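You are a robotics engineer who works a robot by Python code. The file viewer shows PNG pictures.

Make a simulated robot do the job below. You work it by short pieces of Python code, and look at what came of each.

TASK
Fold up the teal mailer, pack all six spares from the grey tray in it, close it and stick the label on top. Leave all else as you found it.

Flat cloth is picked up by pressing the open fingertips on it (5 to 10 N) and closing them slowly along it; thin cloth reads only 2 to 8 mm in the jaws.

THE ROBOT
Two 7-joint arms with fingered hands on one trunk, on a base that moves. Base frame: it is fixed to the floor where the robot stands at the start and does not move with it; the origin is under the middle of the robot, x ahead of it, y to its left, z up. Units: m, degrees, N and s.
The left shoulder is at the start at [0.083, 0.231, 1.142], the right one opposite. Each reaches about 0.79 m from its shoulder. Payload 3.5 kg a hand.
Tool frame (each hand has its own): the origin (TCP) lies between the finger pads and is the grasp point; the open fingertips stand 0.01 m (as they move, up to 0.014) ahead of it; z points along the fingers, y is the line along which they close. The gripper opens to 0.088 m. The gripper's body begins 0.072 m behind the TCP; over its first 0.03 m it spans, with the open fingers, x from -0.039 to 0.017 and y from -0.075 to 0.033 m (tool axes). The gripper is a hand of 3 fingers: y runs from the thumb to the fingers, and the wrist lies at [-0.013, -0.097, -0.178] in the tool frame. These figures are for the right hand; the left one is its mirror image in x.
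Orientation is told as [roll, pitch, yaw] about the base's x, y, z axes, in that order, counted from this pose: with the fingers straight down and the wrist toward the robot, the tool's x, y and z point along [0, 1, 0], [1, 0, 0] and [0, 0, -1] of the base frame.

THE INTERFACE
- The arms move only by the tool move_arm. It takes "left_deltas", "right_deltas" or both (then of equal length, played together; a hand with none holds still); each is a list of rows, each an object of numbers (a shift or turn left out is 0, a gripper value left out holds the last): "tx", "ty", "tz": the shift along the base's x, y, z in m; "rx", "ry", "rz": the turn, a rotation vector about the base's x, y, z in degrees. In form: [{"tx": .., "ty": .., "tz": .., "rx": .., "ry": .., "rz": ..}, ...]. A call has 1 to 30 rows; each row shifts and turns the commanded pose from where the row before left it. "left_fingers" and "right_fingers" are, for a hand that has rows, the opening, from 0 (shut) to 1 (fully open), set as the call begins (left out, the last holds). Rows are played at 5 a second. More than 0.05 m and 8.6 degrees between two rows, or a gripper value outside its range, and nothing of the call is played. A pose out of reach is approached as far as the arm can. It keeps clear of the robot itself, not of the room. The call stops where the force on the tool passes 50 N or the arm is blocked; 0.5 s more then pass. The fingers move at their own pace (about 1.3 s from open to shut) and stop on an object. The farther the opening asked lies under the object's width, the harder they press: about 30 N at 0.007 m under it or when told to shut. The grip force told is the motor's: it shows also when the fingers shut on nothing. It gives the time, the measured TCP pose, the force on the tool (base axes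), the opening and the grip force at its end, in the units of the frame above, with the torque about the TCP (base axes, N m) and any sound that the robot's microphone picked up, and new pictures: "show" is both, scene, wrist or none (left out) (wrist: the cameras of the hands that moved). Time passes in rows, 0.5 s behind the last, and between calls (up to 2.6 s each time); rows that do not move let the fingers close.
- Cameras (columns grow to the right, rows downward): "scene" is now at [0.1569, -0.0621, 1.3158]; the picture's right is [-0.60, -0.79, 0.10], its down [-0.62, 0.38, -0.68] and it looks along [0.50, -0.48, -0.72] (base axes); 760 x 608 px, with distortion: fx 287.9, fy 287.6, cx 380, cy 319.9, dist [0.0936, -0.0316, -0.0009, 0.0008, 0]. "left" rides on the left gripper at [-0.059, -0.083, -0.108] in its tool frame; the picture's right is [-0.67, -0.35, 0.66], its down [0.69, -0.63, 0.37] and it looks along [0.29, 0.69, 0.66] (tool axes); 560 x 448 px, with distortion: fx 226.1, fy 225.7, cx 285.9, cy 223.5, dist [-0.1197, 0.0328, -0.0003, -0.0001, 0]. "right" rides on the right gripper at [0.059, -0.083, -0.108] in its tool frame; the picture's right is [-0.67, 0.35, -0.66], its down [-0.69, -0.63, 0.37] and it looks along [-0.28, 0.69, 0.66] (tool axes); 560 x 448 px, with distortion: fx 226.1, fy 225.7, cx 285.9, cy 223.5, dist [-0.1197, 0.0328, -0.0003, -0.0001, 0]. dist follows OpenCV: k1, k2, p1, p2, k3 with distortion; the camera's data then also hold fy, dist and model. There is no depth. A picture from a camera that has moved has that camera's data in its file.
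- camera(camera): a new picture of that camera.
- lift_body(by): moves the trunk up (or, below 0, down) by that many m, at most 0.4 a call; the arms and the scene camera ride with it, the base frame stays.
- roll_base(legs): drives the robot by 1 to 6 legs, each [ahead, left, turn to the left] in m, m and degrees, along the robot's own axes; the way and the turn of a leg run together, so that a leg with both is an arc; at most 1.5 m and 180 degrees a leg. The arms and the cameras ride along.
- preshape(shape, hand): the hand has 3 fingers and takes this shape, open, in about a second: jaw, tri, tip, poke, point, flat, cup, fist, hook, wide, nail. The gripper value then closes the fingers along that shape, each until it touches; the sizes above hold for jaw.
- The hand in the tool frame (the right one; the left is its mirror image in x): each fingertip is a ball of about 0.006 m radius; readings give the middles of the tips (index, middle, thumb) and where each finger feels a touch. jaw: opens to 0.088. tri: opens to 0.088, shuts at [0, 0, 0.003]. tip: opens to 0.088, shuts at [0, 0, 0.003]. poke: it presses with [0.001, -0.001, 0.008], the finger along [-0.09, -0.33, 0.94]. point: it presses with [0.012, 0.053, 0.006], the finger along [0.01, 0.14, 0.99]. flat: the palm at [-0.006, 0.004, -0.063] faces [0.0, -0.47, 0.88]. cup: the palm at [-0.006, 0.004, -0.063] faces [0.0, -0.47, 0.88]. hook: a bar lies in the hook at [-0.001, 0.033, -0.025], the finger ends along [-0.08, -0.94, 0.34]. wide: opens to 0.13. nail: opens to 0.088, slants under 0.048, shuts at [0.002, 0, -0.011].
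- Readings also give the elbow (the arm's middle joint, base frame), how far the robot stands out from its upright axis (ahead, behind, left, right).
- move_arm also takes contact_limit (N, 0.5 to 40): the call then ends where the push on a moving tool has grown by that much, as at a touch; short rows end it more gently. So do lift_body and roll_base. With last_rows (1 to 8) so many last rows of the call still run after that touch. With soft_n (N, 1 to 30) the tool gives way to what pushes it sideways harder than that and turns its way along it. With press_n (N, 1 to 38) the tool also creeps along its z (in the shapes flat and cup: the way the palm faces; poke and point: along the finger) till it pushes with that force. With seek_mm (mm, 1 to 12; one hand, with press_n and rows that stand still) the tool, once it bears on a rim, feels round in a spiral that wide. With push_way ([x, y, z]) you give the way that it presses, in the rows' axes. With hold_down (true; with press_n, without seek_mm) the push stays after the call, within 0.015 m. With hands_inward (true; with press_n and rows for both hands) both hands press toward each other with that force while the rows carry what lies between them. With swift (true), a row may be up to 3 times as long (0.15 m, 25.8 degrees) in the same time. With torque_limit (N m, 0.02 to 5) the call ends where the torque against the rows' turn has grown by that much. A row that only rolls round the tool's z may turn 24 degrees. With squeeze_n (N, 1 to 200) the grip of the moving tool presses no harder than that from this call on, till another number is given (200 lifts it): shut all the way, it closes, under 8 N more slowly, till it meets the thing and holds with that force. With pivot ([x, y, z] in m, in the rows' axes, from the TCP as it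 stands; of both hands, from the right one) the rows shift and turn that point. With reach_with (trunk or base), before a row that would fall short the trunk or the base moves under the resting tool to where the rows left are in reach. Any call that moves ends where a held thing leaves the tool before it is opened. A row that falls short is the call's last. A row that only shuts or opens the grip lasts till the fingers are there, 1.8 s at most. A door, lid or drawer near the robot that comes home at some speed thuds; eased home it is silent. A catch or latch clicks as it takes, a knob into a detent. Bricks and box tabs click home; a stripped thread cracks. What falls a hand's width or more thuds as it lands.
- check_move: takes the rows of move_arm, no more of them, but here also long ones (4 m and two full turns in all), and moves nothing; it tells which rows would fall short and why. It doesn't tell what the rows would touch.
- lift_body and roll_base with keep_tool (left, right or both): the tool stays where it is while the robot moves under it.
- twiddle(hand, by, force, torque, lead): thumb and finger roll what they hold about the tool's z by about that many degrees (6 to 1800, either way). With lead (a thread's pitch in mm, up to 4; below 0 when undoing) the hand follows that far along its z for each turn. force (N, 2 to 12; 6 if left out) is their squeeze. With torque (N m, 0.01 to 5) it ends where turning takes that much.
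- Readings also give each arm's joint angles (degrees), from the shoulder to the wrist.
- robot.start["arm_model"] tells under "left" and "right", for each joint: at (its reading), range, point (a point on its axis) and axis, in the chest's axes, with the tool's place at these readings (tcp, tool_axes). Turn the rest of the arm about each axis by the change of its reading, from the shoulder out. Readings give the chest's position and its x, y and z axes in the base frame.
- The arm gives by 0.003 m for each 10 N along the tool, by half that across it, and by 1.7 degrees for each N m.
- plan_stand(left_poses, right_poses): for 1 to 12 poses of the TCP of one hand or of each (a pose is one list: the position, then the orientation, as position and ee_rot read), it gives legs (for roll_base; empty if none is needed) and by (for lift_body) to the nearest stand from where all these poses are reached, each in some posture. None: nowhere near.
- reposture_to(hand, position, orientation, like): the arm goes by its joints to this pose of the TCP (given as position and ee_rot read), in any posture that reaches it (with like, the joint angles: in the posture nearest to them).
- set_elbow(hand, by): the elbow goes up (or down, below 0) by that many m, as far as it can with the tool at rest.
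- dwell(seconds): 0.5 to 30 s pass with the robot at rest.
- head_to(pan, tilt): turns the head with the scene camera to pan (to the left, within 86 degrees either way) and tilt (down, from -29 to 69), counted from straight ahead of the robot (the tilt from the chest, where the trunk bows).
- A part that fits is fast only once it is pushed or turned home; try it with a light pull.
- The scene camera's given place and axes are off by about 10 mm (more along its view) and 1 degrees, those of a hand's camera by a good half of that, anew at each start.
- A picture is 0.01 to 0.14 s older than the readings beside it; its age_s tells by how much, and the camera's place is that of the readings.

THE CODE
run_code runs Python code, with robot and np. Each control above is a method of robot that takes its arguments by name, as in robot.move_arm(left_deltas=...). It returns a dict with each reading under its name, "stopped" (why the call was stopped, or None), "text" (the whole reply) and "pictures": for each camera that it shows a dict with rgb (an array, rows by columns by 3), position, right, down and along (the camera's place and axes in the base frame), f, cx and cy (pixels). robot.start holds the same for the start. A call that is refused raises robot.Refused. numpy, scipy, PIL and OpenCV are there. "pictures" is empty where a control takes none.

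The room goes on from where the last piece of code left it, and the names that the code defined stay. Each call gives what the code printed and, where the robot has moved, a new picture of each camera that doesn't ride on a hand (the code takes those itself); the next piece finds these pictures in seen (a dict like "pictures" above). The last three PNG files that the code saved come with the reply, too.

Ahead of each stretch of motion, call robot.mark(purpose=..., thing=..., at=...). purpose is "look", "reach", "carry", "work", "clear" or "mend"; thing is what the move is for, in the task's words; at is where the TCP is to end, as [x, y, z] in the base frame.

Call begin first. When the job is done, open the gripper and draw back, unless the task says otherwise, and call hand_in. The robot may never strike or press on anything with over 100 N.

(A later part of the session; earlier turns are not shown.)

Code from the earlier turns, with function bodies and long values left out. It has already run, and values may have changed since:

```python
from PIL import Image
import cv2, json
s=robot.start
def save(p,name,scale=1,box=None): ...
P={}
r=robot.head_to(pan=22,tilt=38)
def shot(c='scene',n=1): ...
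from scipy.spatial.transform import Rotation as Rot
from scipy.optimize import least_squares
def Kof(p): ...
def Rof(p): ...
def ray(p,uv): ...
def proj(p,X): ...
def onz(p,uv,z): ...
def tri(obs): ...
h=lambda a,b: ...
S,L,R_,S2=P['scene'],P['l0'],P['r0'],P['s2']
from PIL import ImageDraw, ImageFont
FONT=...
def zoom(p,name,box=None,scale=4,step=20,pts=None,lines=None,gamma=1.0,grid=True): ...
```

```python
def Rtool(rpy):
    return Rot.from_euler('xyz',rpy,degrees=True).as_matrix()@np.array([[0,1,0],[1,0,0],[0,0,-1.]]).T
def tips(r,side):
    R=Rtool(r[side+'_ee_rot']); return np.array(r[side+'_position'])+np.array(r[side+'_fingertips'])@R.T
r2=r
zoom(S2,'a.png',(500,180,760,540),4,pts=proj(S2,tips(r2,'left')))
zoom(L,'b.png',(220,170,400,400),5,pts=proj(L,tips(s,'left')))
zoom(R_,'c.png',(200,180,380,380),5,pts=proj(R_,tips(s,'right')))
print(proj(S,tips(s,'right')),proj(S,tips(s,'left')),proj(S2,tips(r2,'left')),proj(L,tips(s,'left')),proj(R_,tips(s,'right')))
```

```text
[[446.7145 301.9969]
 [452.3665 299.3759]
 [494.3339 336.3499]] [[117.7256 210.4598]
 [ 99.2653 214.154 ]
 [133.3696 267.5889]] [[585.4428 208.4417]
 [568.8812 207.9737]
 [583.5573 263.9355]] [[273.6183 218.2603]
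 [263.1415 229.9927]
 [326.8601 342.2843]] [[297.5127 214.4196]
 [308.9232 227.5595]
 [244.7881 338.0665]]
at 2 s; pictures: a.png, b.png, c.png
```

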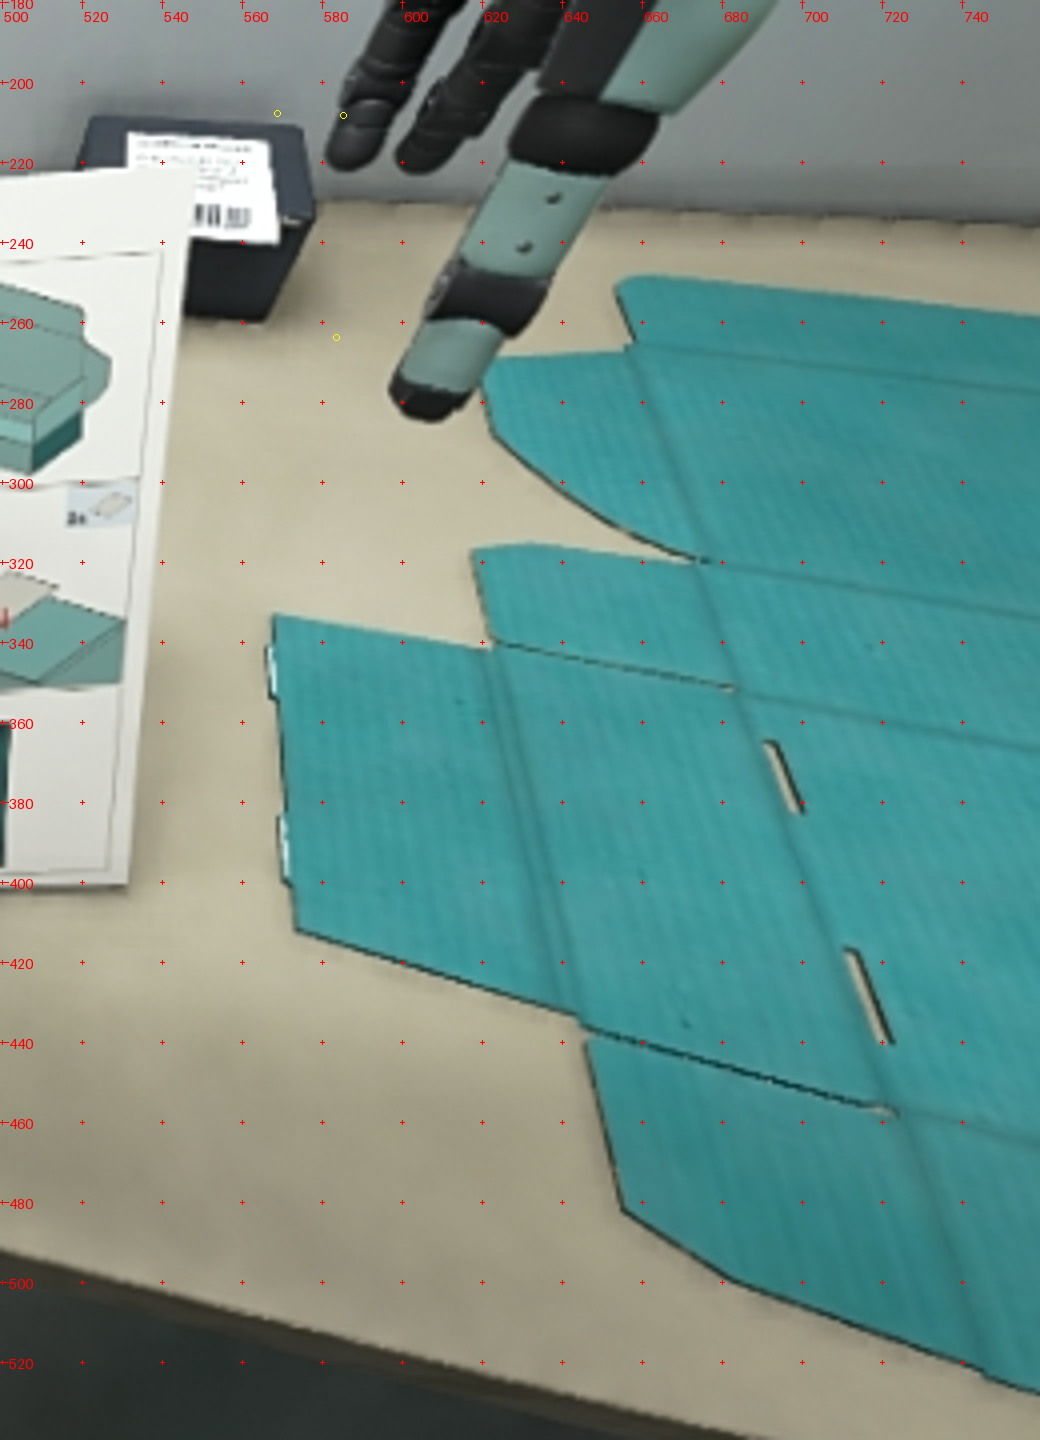

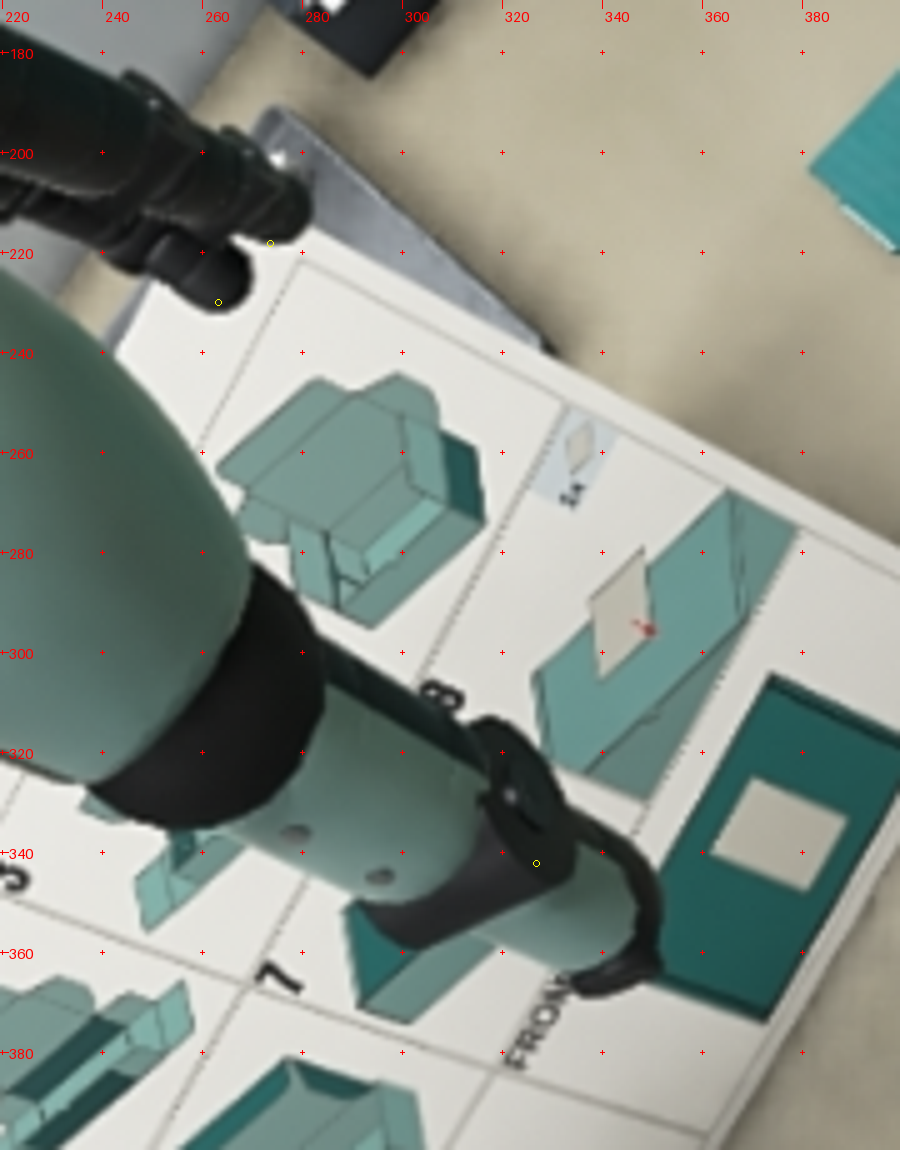

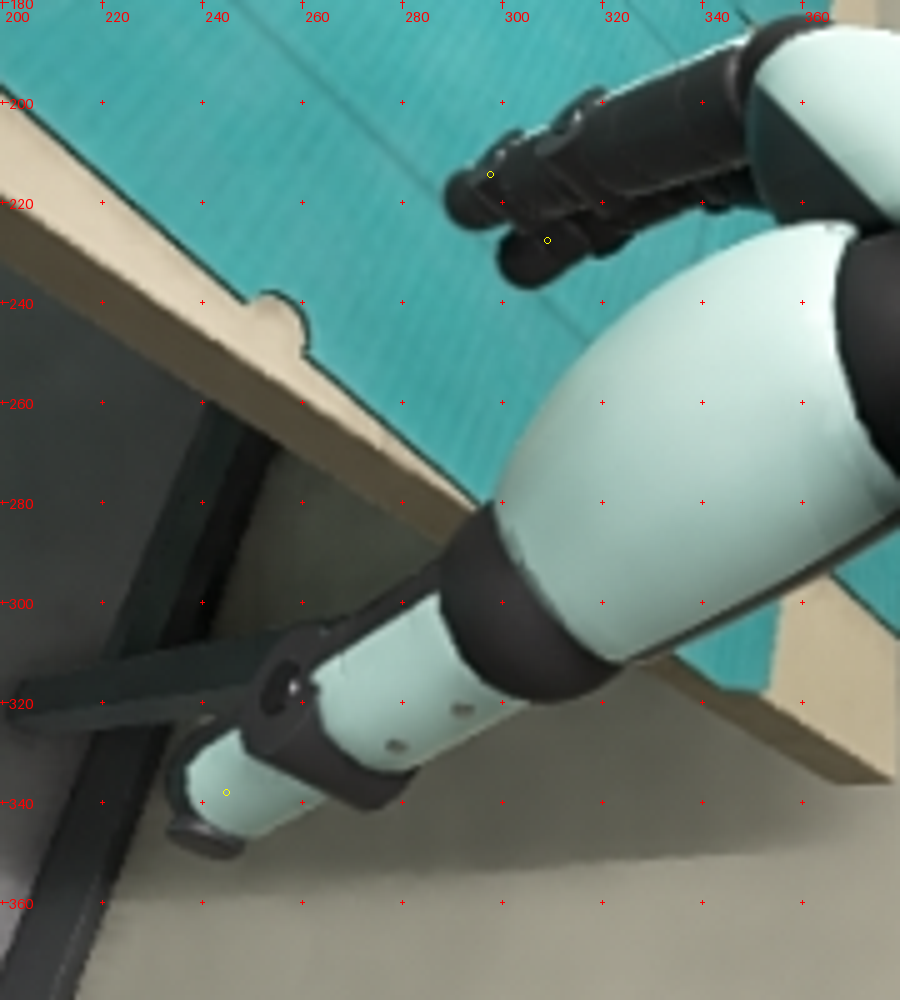

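```python
def zz(box,sc): return lambda x,y:(box[0]+x/sc-.5,box[1]+y/sc-.5)
zS,zL,zR,zS2=zz((230,180),5),zz((250,0),4),zz((100,20),4),zz((500,180),4)
for p,c in ((S,'scene'),(S2,'scene'),(L,'left'),(R_,'right')): p['cam']=c
OBS={} # name -> list (pic,uv)
def add(n,*o): OBS.setdefault(n,[]).extend(o)
add('A',(S,zS(236,978)),(L,zL(818,1064)),(R_,zR(70,122)),(S2,zS2(297,929)))
add('B',(S,zS(48,691)),(L,zL(527,816)),(R_,zR(381,85)),(S2,zS2(273,615)))
add('C',(S,zS(635,793)),(R_,zR(437,497)),(S2,zS2(895,1112)))
add('D',(S,zS(413,541)),(L,zL(777,543)),(R_,zR(643,353)),(S2,zS2(737,688)))
add('E',(S,zS(552,997)),(R_,zR(110,383)),(S2,zS2(623,1209)))
add('F',(S,zS(181,528)),(L,zL(554,624)),(R_,zR(579,205)),(S2,zS2(472,550)))
add('G',(S,zS(85,344)),(L,zL(404,501)),(R_,zR(712,193)))
add('H',(S,zS(142,409)),(L,zL(470,535)),(R_,zR(674,208)),(S2,zS2(492,432)))
add('s1',(S,zS(474,590)),(L,zL(868,570)),(R_,zR(611,386)),(S2,zS2(785,777)))
add('s2',(S,zS(590,718)),(L,zL(1113,666)),(R_,zR(508,461)),(S2,zS2(869,995)))
add('I',(S,zS(345,447)),(L,zL(652,481)),(R_,zR(709,323)),(S2,zS2(708,562)))
add('J',(S,zS(198,281)),(L,zL(453,402)),(R_,zR(800,270)),(S2,zS2(631,347)))
add('K1',(S,zS(993,782)),(R_,zR(596,880))); add('K2',(S,zS(1030,761)),(R_,zR(645,921)))
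add('M',(S,zS(1288,441)),(R_,zR(1123,1150)))
add('N',(S,zS(548,38)),(R_,zR(1093,520)))
add('O',(S,zS(590,185)),(L,zL(756,73)),(R_,zR(1014,530)))
add('P',(S,zS(762,311)),(L,zL(1086,25)),(R_,zR(990,648)))
add('d1',(S,zS(246,676)),(L,zL(681,746)),(R_,zR(447,206)),(S2,zS2(460,702)))
add('d2',(S,zS(513,823)),(L,zL(1066,829)),(R_,zR(344,375)),(S2,zS2(686,1024)))
add('card_br',(S,h(483,791)),(L,zL(697,1174)),(S2,zS2(128,884)))
add('lab_r',(L,zL(228,594)),(S2,zS2(279,243)))
add('lab_tr',(L,zL(151,538)),(S2,zS2(268,143)))
KN=[] # known 3D: (pic,uv,X,sigma)
tr,tl,tl2=tips(s,'right'),tips(s,'left'),tips(r2,'left')
KN+=[(S,(455.9,308.7),tr[0],1.5),(S,(507,346.5),tr[2],2),(S,(143,273.5),tl[2],3),(S2,(603.5,217.8),tl2[0],1.5),(S2,(587.5,217),tl2[1],1.5),(S2,(605.8,278.3),tl2[2],3)]
KN+=[(L,(275.9,211.9),tl[0],1.5),(L,(263.7,225.7),tl[1],1.5),(L,(340.5,357.5),tl[2],5),(R_,(294.1,219.5),tr[0],1.5),(R_,(305.1,231.1),tr[1],1.5),(R_,(242.5,340.5),tr[2],5)]
CAL={c:np.zeros(6) for c in ('scene','left','right')}
def fix(p,cal=None):
    c=(cal or CAL)[p['cam']]; R=Rof(p); q=dict(p)
    q['position']=p['position']+R.T@c[:3]
    R2=Rot.from_rotvec(c[3:]).as_matrix()@R
    q['right'],q['down'],q['along']=R2; return q
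FLAT=['C','D','s1','s2','I','P']
ZT=None
def bundle():
    names=list(OBS); X0=[tri([(fix(p),uv) for p,uv in OBS[n]])[0] for n in names]
    x0=np.concatenate([CAL['scene'],CAL['left'],CAL['right'],[0.85],np.ravel(X0)])
    def f(x,verbose=False):
        cal={'scene':x[:6],'left':x[6:12],'right':x[12:18]}; X=x[19:].reshape(-1,3); res=[]; cache={}
        def fx(p):
            if id(p) not in cache: cache[id(p)]=fix(p,cal)
            return cache[id(p)]
        for n,Xi in zip(names,X):
            e=[proj(fx(p),Xi)[0]-uv for p,uv in OBS[n]]
            res+=list(np.ravel(e)/0.6)
            if n in FLAT: res.append((Xi[2]-x[18])/0.001)
            if verbose: print(n,Xi,np.round(np.linalg.norm(e,axis=1),1))
        for p,uv,Xk,sg in KN:
            e=proj(fx(p),Xk)[0]-uv; res+=list(e/sg)
            if verbose: print('kn',p['cam'],e.round(1))
        for c,k in (('scene',1),('left',.6),('right',.6)):
            res+=list(cal[c][:3]/(0.01*k))+list(cal[c][3:]/np.radians(k))
        if ZT is not None: res.append((x[18]-ZT)/0.0005)
        return np.nan_to_num(np.array(res),nan=50)
    o=least_squares(f,x0,loss='soft_l1',x_scale=0.01); f(o.x,True)
    cov=np.linalg.inv(o.jac.T@o.jac)
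    for i,c in enumerate(CAL): CAL[c]=o.x[6*i:6*i+6]; print(c,CAL[c][:3]*1000,np.degrees(CAL[c][3:]))
    print('z',o.x[18],np.sqrt(cov[18,18]))
    return dict(zip(names,o.x[19:].reshape(-1,3)))
PT=bundle()
```

```text
A [ 0.4885 -0.1243  0.8494] [0.3 0.3 0.1 0.2]
B [ 0.6606 -0.1175  0.8494] [0.4 0.3 0.3 0.1]
C [ 0.4862 -0.2964  0.8517] [1.3 0.3 0.2]
D [ 0.6739 -0.2896  0.8517] [0.4 0.7 0.2 0.3]
E [ 0.4206 -0.214   0.8494] [0.7 0.1 0.3]
F [ 0.7364 -0.202   0.849 ] [0.2 0.2 0.2 0.2]
G [ 0.903  -0.2171  0.8491] [0.3 0.2 0.1]
H [ 0.8353 -0.2196  0.8487] [0.4 0.4 0.1 0.6]
s1 [ 0.6285 -0.2962  0.8518] [0.3 0.2 0.3 0.2]
s2 [ 0.5308 -0.2998  0.852 ] [0.3 0.3 0.1 0.2]
I [ 0.7566 -0.2936  0.8517] [0.1 0.4 0.1 0.3]
J [ 0.938  -0.2916  0.8493] [0.2 0.2 0.4 0.3]
K1 [ 0.4091 -0.428   0.8539] [0. 0.]
K2 [ 0.4092 -0.45    0.8553] [0.2 0.1]
M [ 0.5099 -0.7483  0.856 ] [0.1 0.1]
N [ 1.1247 -0.6321  0.8615] [0.1 0.1]
O [ 0.9262 -0.5447  0.8603] [0.1 0.2 0.3]
P [ 0.7691 -0.5607  0.8516] [2.2 0.2 0.2]
d1 [ 0.6284 -0.1873  0.8516] [0.2 0.1 0.1 0.2]
d2 [ 0.497  -0.2421  0.8518] [0.4 0.2 0.3 0.3]
card_br [ 0.4823 -0.0632  0.8533] [1.4 0.3 0.7]
lab_r [ 0.8746 -0.0935  0.9233] [0.2 0.2]
lab_tr [ 0.99   -0.0862  0.9238] [0.1 0.1]
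kn scene [0.2 1.3]
kn scene [-1.4 -0.2]
kn scene [-1.1  3. ]
kn scene [ 1.5 -0.1]
kn scene [-0.2  0. ]
kn scene [-0.1 -1.8]
kn left [-0.3  0.6]
kn left [ 0.2 -0.1]
kn left [-0.7 -3.3]
kn right [-0.  -0.5]
kn right [0.  0.5]
kn right [ 0.7 -2.9]
scene [-5.217  -7.1772  7.7704] [-0.6591  0.9734  0.712 ]
left [-2.8792  3.5442 17.4492] [ 0.0754 -0.1824 -0.0536]
right [ 1.2139 -2.4611 -6.8944] [-0.3241 -0.3917  0.0532]
z 0.8517478655837792 0.0026973785536027104
at 2 s; pictures: none, as the robot has not moved
```

```python
def topview(p,name,z,xr,yr,res=0.0007,step=0.05,gamma=1.0,polys=None):
    p=fix(p)
    xs=np.arange(xr[1],xr[0],-res); ys=np.arange(yr[1],yr[0],-res)
    Y,X=np.meshgrid(ys,xs); uv=proj(p,np.stack([X.ravel(),Y.ravel(),np.full(X.size,z)],1))
    uv=np.nan_to_num(uv,nan=-10).astype(np.float32).reshape(X.shape+(2,))
    a=cv2.remap(p['rgb'],uv[...,0],uv[...,1],cv2.INTER_CUBIC)
    if gamma!=1: a=(255*(a/255.)**gamma).astype(np.uint8)
    im=Image.fromarray(a); d=ImageDraw.Draw(im)
    T=lambda x,y:((yr[1]-y)/res,(xr[1]-x)/res)
    for x in np.arange(np.ceil(xr[0]/step)*step,xr[1],step):
        d.text((2,T(x,0)[1]-7),'%.2f'%x,fill=(255,0,0),font=FONT)
        for y in np.arange(np.ceil(yr[0]/step)*step,yr[1],step):
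            u,v=T(x,y); d.line([(u-3,v),(u+3,v)],fill=(255,0,0)); d.line([(u,v-3),(u,v+3)],fill=(255,0,0))
    for y in np.arange(np.ceil(yr[0]/step)*step,yr[1],step): d.text((T(0,y)[0]-15,2),'%.2f'%y,fill=(255,0,0),font=FONT)
    for pl in polys or []: d.line([T(q[0],q[1]) for q in pl],fill=(255,0,255))
    im.save(name)
topview(S,'a.png',0.8517,(0.33,1.15),(-0.85,0.05))
topview(R_,'b.png',0.8517,(0.33,1.15),(-0.85,0.05))
topview(S2,'c.png',0.849,(0.3,1.2),(-0.45,0.8),res=0.001)
```

```text
at 2 s; pictures: a.png, b.png, c.png
```

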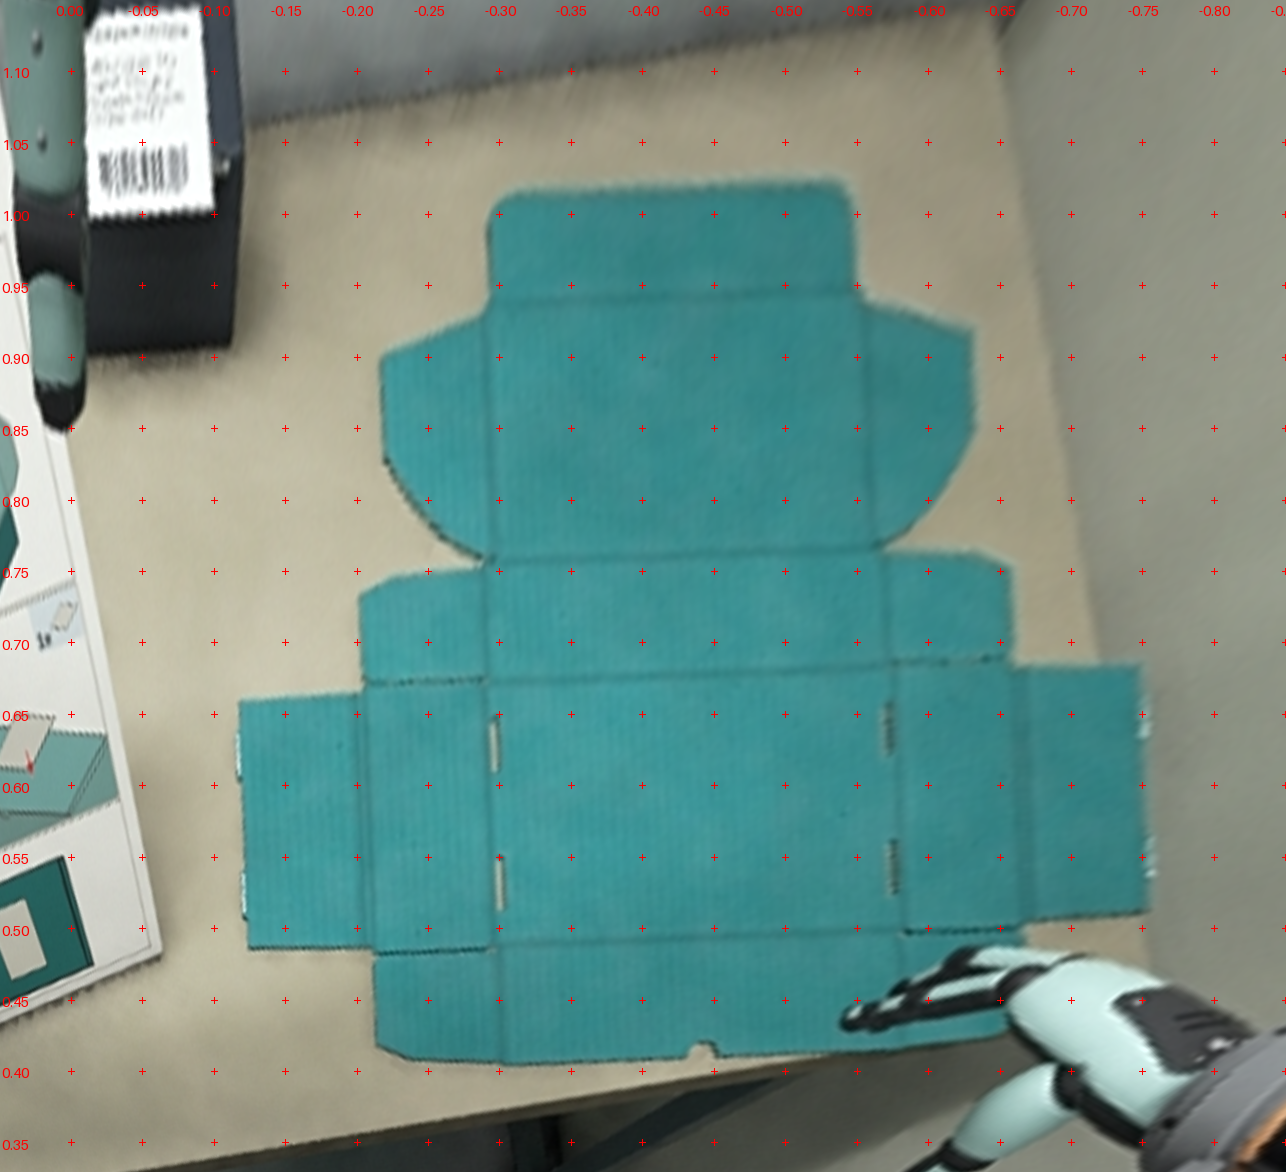

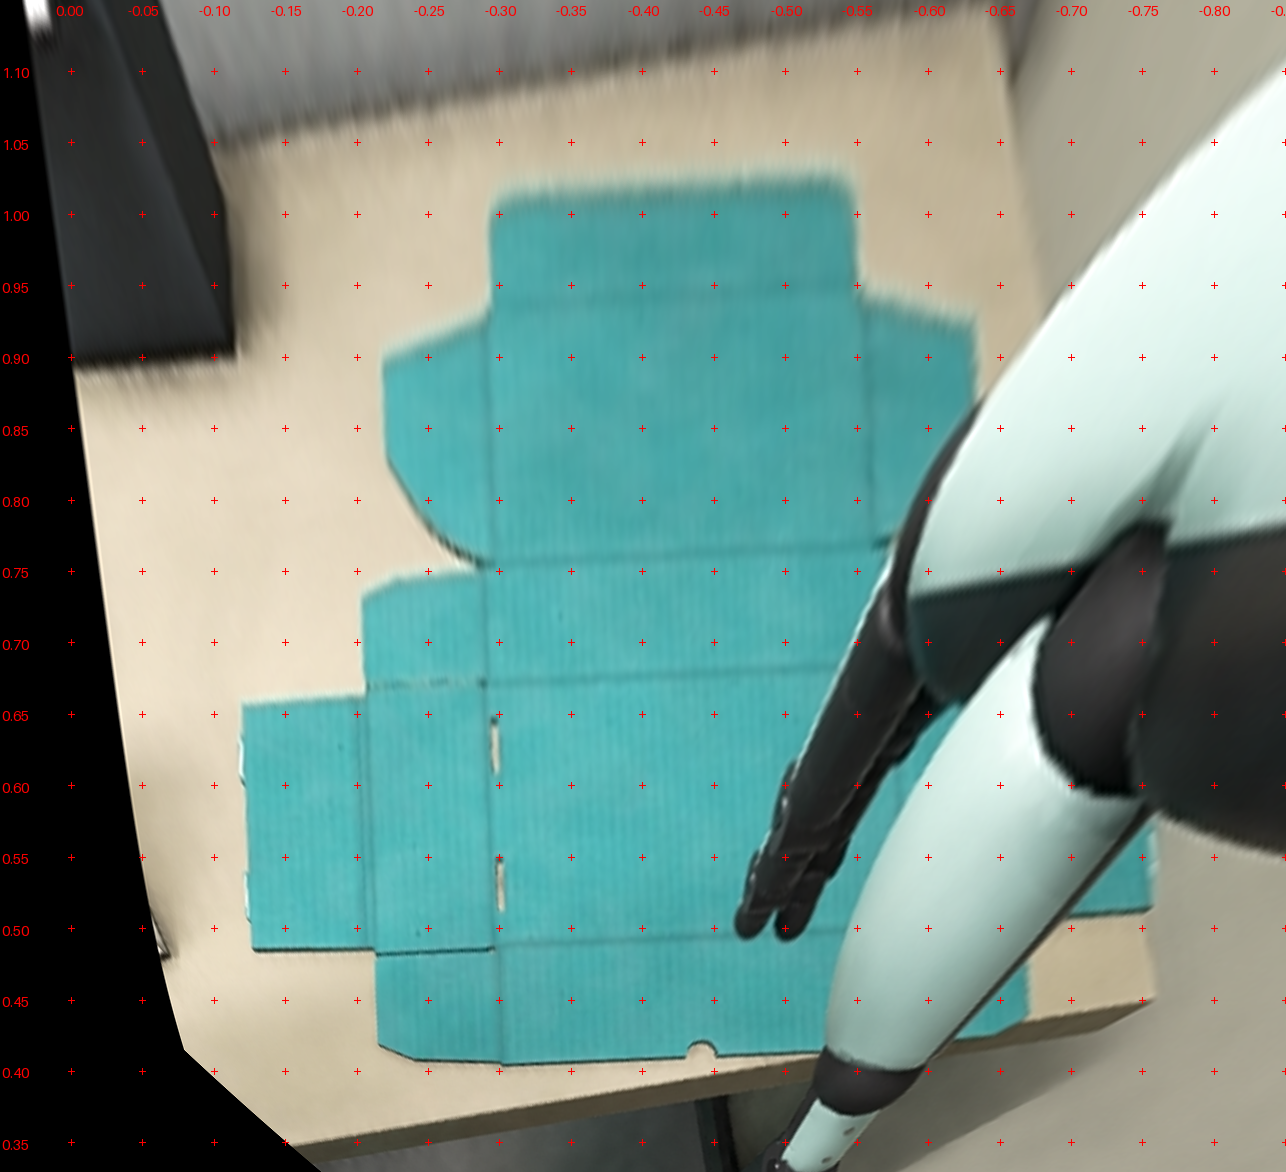

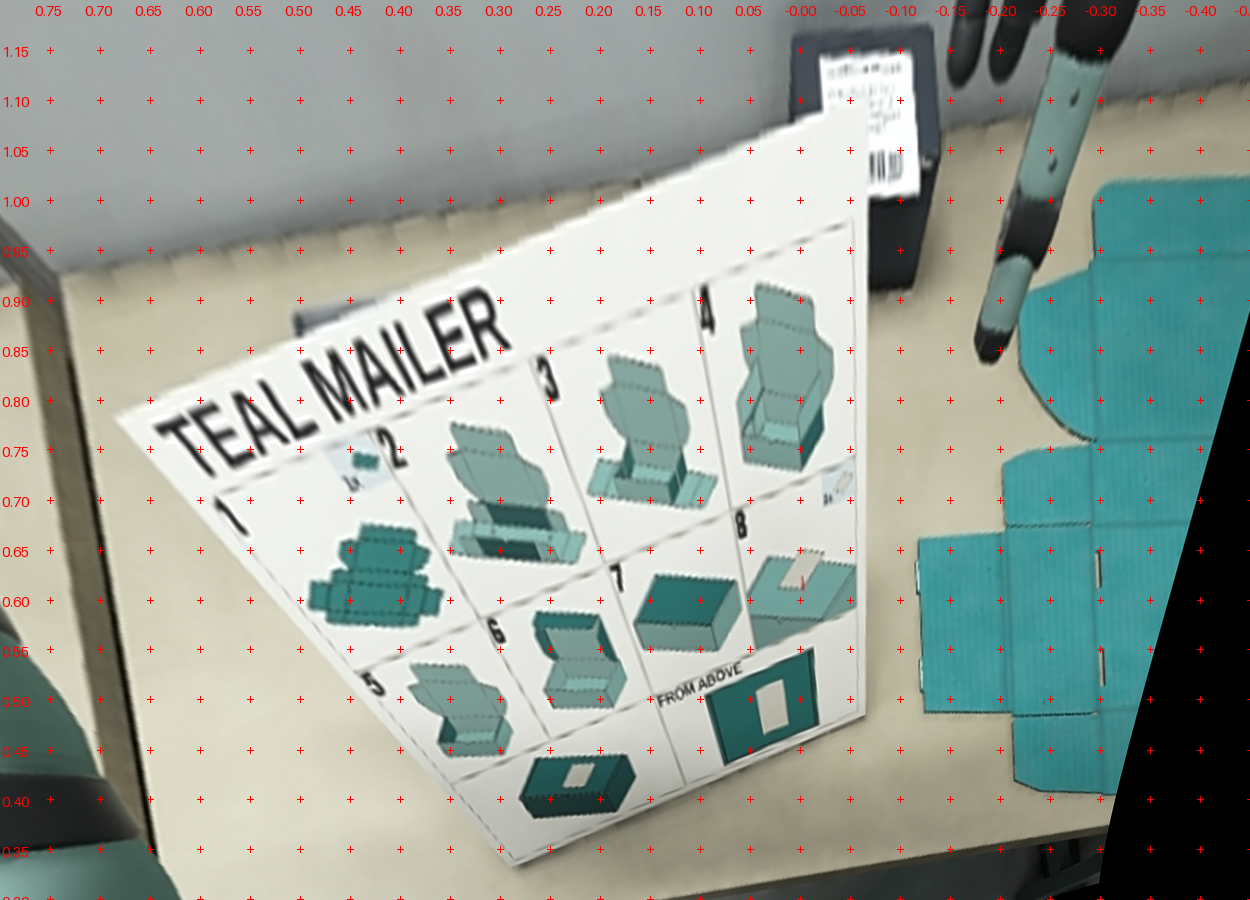

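```python
Sf,S2f,Lf,Rf=fix(S),fix(S2),fix(L),fix(R_)
n_=np.array([np.cos(np.radians(9.5)),np.sin(np.radians(9.5)),0]); t_=np.array([-n_[1],n_[0],0])
def nt(X): return np.round([X@n_,X@t_,X[2]],3)
for uv in [h(900,862),h(1100,1030),h(860,826)]: print('baseboard foot',nt(onz(Sf,uv,0)))
for uv in [h(377,896),h(452,720)]: print('baseboard foot R',nt(onz(Rf,uv,0)))
print('leg foot',nt(onz(Sf,h(832,831),0)),nt(onz(Rf,h(405,645),0)))
print('legs left',nt(onz(S2f,h(585,988),0)),nt(onz(S2f,h(530,975),0)))
print('table', [nt(onz(Sf,uv,0.849)) for uv in [h(682,377),h(200,1215),h(900,650)]], nt(onz(Rf,h(758,668),0.849)), nt(onz(S2f,h(575,434),.849)),nt(onz(S2f,h(272,822),.849)))
print('card bottom',onz(S2f,h(607,818),0.85),onz(S2f,h(1065,802),0.85))
print('card top right',tri([(Sf,h(205,463)),(S2f,h(1096,443))]))
print('tray corner',onz(Lf,zL(100,765),0.87),onz(Lf,zL(318,950),0.87),onz(S2f,h(683,466),0.87))
print('base front',onz(Sf,h(750,1122),0.25),onz(S2f,h(700,1146),0.25),tri([(Sf,h(750,1122)),(S2f,h(775,1150))]))
AM=s['arm_model']
def chest(r): 
    return np.array(r['chest position']),np.array(r['chest axes']).T
def fk(side,q,cp,cR):
    m=AM[side]; R=np.eye(3); t=np.zeros(3); pts=[]
    for i in range(7):
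        p=np.array(m['point'][i]); a=np.array(m['axis'][i]); a=a/np.linalg.norm(a)
        pts.append(R@p+t)
        Ri=Rot.from_rotvec(a*np.radians(q[i]-m['at'][i])).as_matrix()
        t=R@(p-Ri@p)+t; R=R@Ri
    tcp=R@np.array(m['tcp'])+t; TR=R@np.array(m['tool_axes']).T
    return cp+cR@tcp, cR@TR, cp+np.array(pts)@cR.T
cp,cR=chest(s)
for side in ('left','right'):
    a,b,c=fk(side,s[side+'_joint angles'],cp,cR); print(side,a,b,c,sep='\n')
    a,b,c=fk(side,s[side+'_joint angles'],cp,cR.T); print(side,a,b,c,sep='\n')
print(robot.check_move(right_deltas=[{'tx':0.2}])['text'])
```

```text
baseboard foot [ 0.23  -0.831  0.   ]
baseboard foot [-0.228 -0.849  0.   ]
baseboard foot [ 0.349 -0.832  0.   ]
baseboard foot R [-0.056 -0.937  0.   ]
baseboard foot R [ 0.281 -0.963  0.   ]
leg foot [ 0.388 -0.77   0.   ] [ 0.39 -0.78  0.  ]
legs left [0.386 0.518 0.   ] [0.385 0.64  0.   ]
table [array([ 1.018, -0.828,  0.849]), array([0.336, 0.077, 0.849]), array([ 0.323, -0.56 ,  0.849])] [ 0.325 -0.828  0.849] [1.031 0.577 0.849] [0.32  0.522 0.849]
card bottom [0.3326 0.2888 0.85  ] [ 0.4852 -0.066   0.85  ]
card top right (array([ 0.6135, -0.0078,  1.0949]), [0.5, 0.5])
tray corner [0.926  0.0563 0.87  ] [0.6728 0.0048 0.87  ] [0.8512 0.4871 0.87  ]
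base front [ 0.1932 -0.1979  0.25  ] [0.1784 0.2145 0.25  ] (array([0.1579, 0.0045, 1.8658]), [nan, nan])
left
[ 0.4662 -0.037   1.1559]
[[-0.0008  1.      0.0009]
 [ 1.      0.0008 -0.0014]
 [-0.0014  0.0009 -1.    ]]
[[ 0.0609  0.1728  1.1156]
 [ 0.0825  0.2312  1.1416]
 [ 0.162   0.2475  1.1813]
 [ 0.3502  0.2575  1.2799]
 [ 0.3737  0.1683  1.3062]
 [ 0.3692 -0.024   1.3336]
 [ 0.4022 -0.0241  1.2897]]
left
[ 0.4279 -0.0367  1.3046]
[[ 0.0005  0.9398  0.3416]
 [ 1.      0.0011 -0.0046]
 [-0.0047  0.3416 -0.9398]]
[[ 0.0608  0.1728  1.128 ]
 [ 0.0723  0.2312  1.1596]
 [ 0.1334  0.2477  1.2239]
 [ 0.2768  0.2581  1.3808]
 [ 0.2898  0.169   1.4138]
 [ 0.2761 -0.0233  1.4386]
 [ 0.3222 -0.0234  1.4086]]
right
[ 0.3113 -0.4204  0.981 ]
[[-0.001   1.      0.0019]
 [ 1.      0.001  -0.0008]
 [-0.0009  0.0019 -1.    ]]
[[ 0.0609 -0.1732  1.1156]
 [ 0.0459 -0.2378  1.1272]
 [ 0.0065 -0.3189  1.1327]
 [-0.0594 -0.5206  1.1486]
 [ 0.0358 -0.5105  1.1542]
 [ 0.2141 -0.433   1.1587]
 [ 0.2472 -0.433   1.1149]]
right
[ 0.3415 -0.4208  1.0886]
[[ 0.0002  0.9395  0.3426]
 [ 1.      0.0013 -0.004 ]
 [-0.0043  0.3426 -0.9395]]
[[ 0.0605 -0.1732  1.129 ]
 [ 0.0424 -0.2378  1.1351]
 [ 0.0034 -0.3189  1.127 ]
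 [-0.0642 -0.5206  1.1201]
 [ 0.0234 -0.5104  1.1578]
 [ 0.1895 -0.4328  1.2226]
 [ 0.2357 -0.433   1.1927]]
every row is in reach
right fingertips at the last pose, as now bent (base frame): [[0.561, -0.416, 0.979], [0.562, -0.43, 0.978], [0.462, -0.421, 0.98]]
at 2 s; pictures: scene
```

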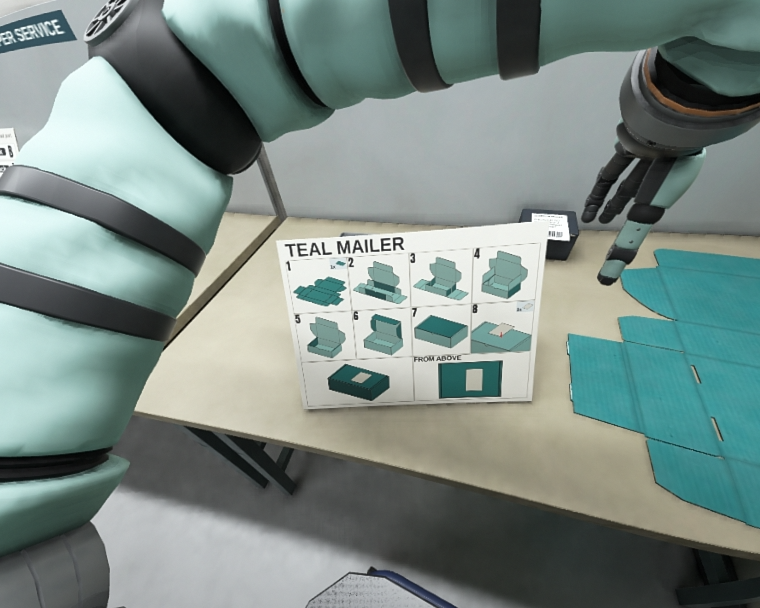

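```python
def wl(t,z): return [n_*a+t_*t+np.array([0,0,z]) for a in np.linspace(-0.4,1.1,30)]
zoom(Sf,'a.png',(330,330,630,570),4,gamma=0.6,lines=[proj(Sf,wl(t,0)) for t in (-0.85,-0.9,-0.95)])
zoom(Rf,'b.png',(120,220,400,448),4,gamma=0.6,lines=[proj(Rf,wl(t,0)) for t in (-0.85,-0.9,-0.95)])
```

```text
at 2 s; pictures: a.png, b.png
```

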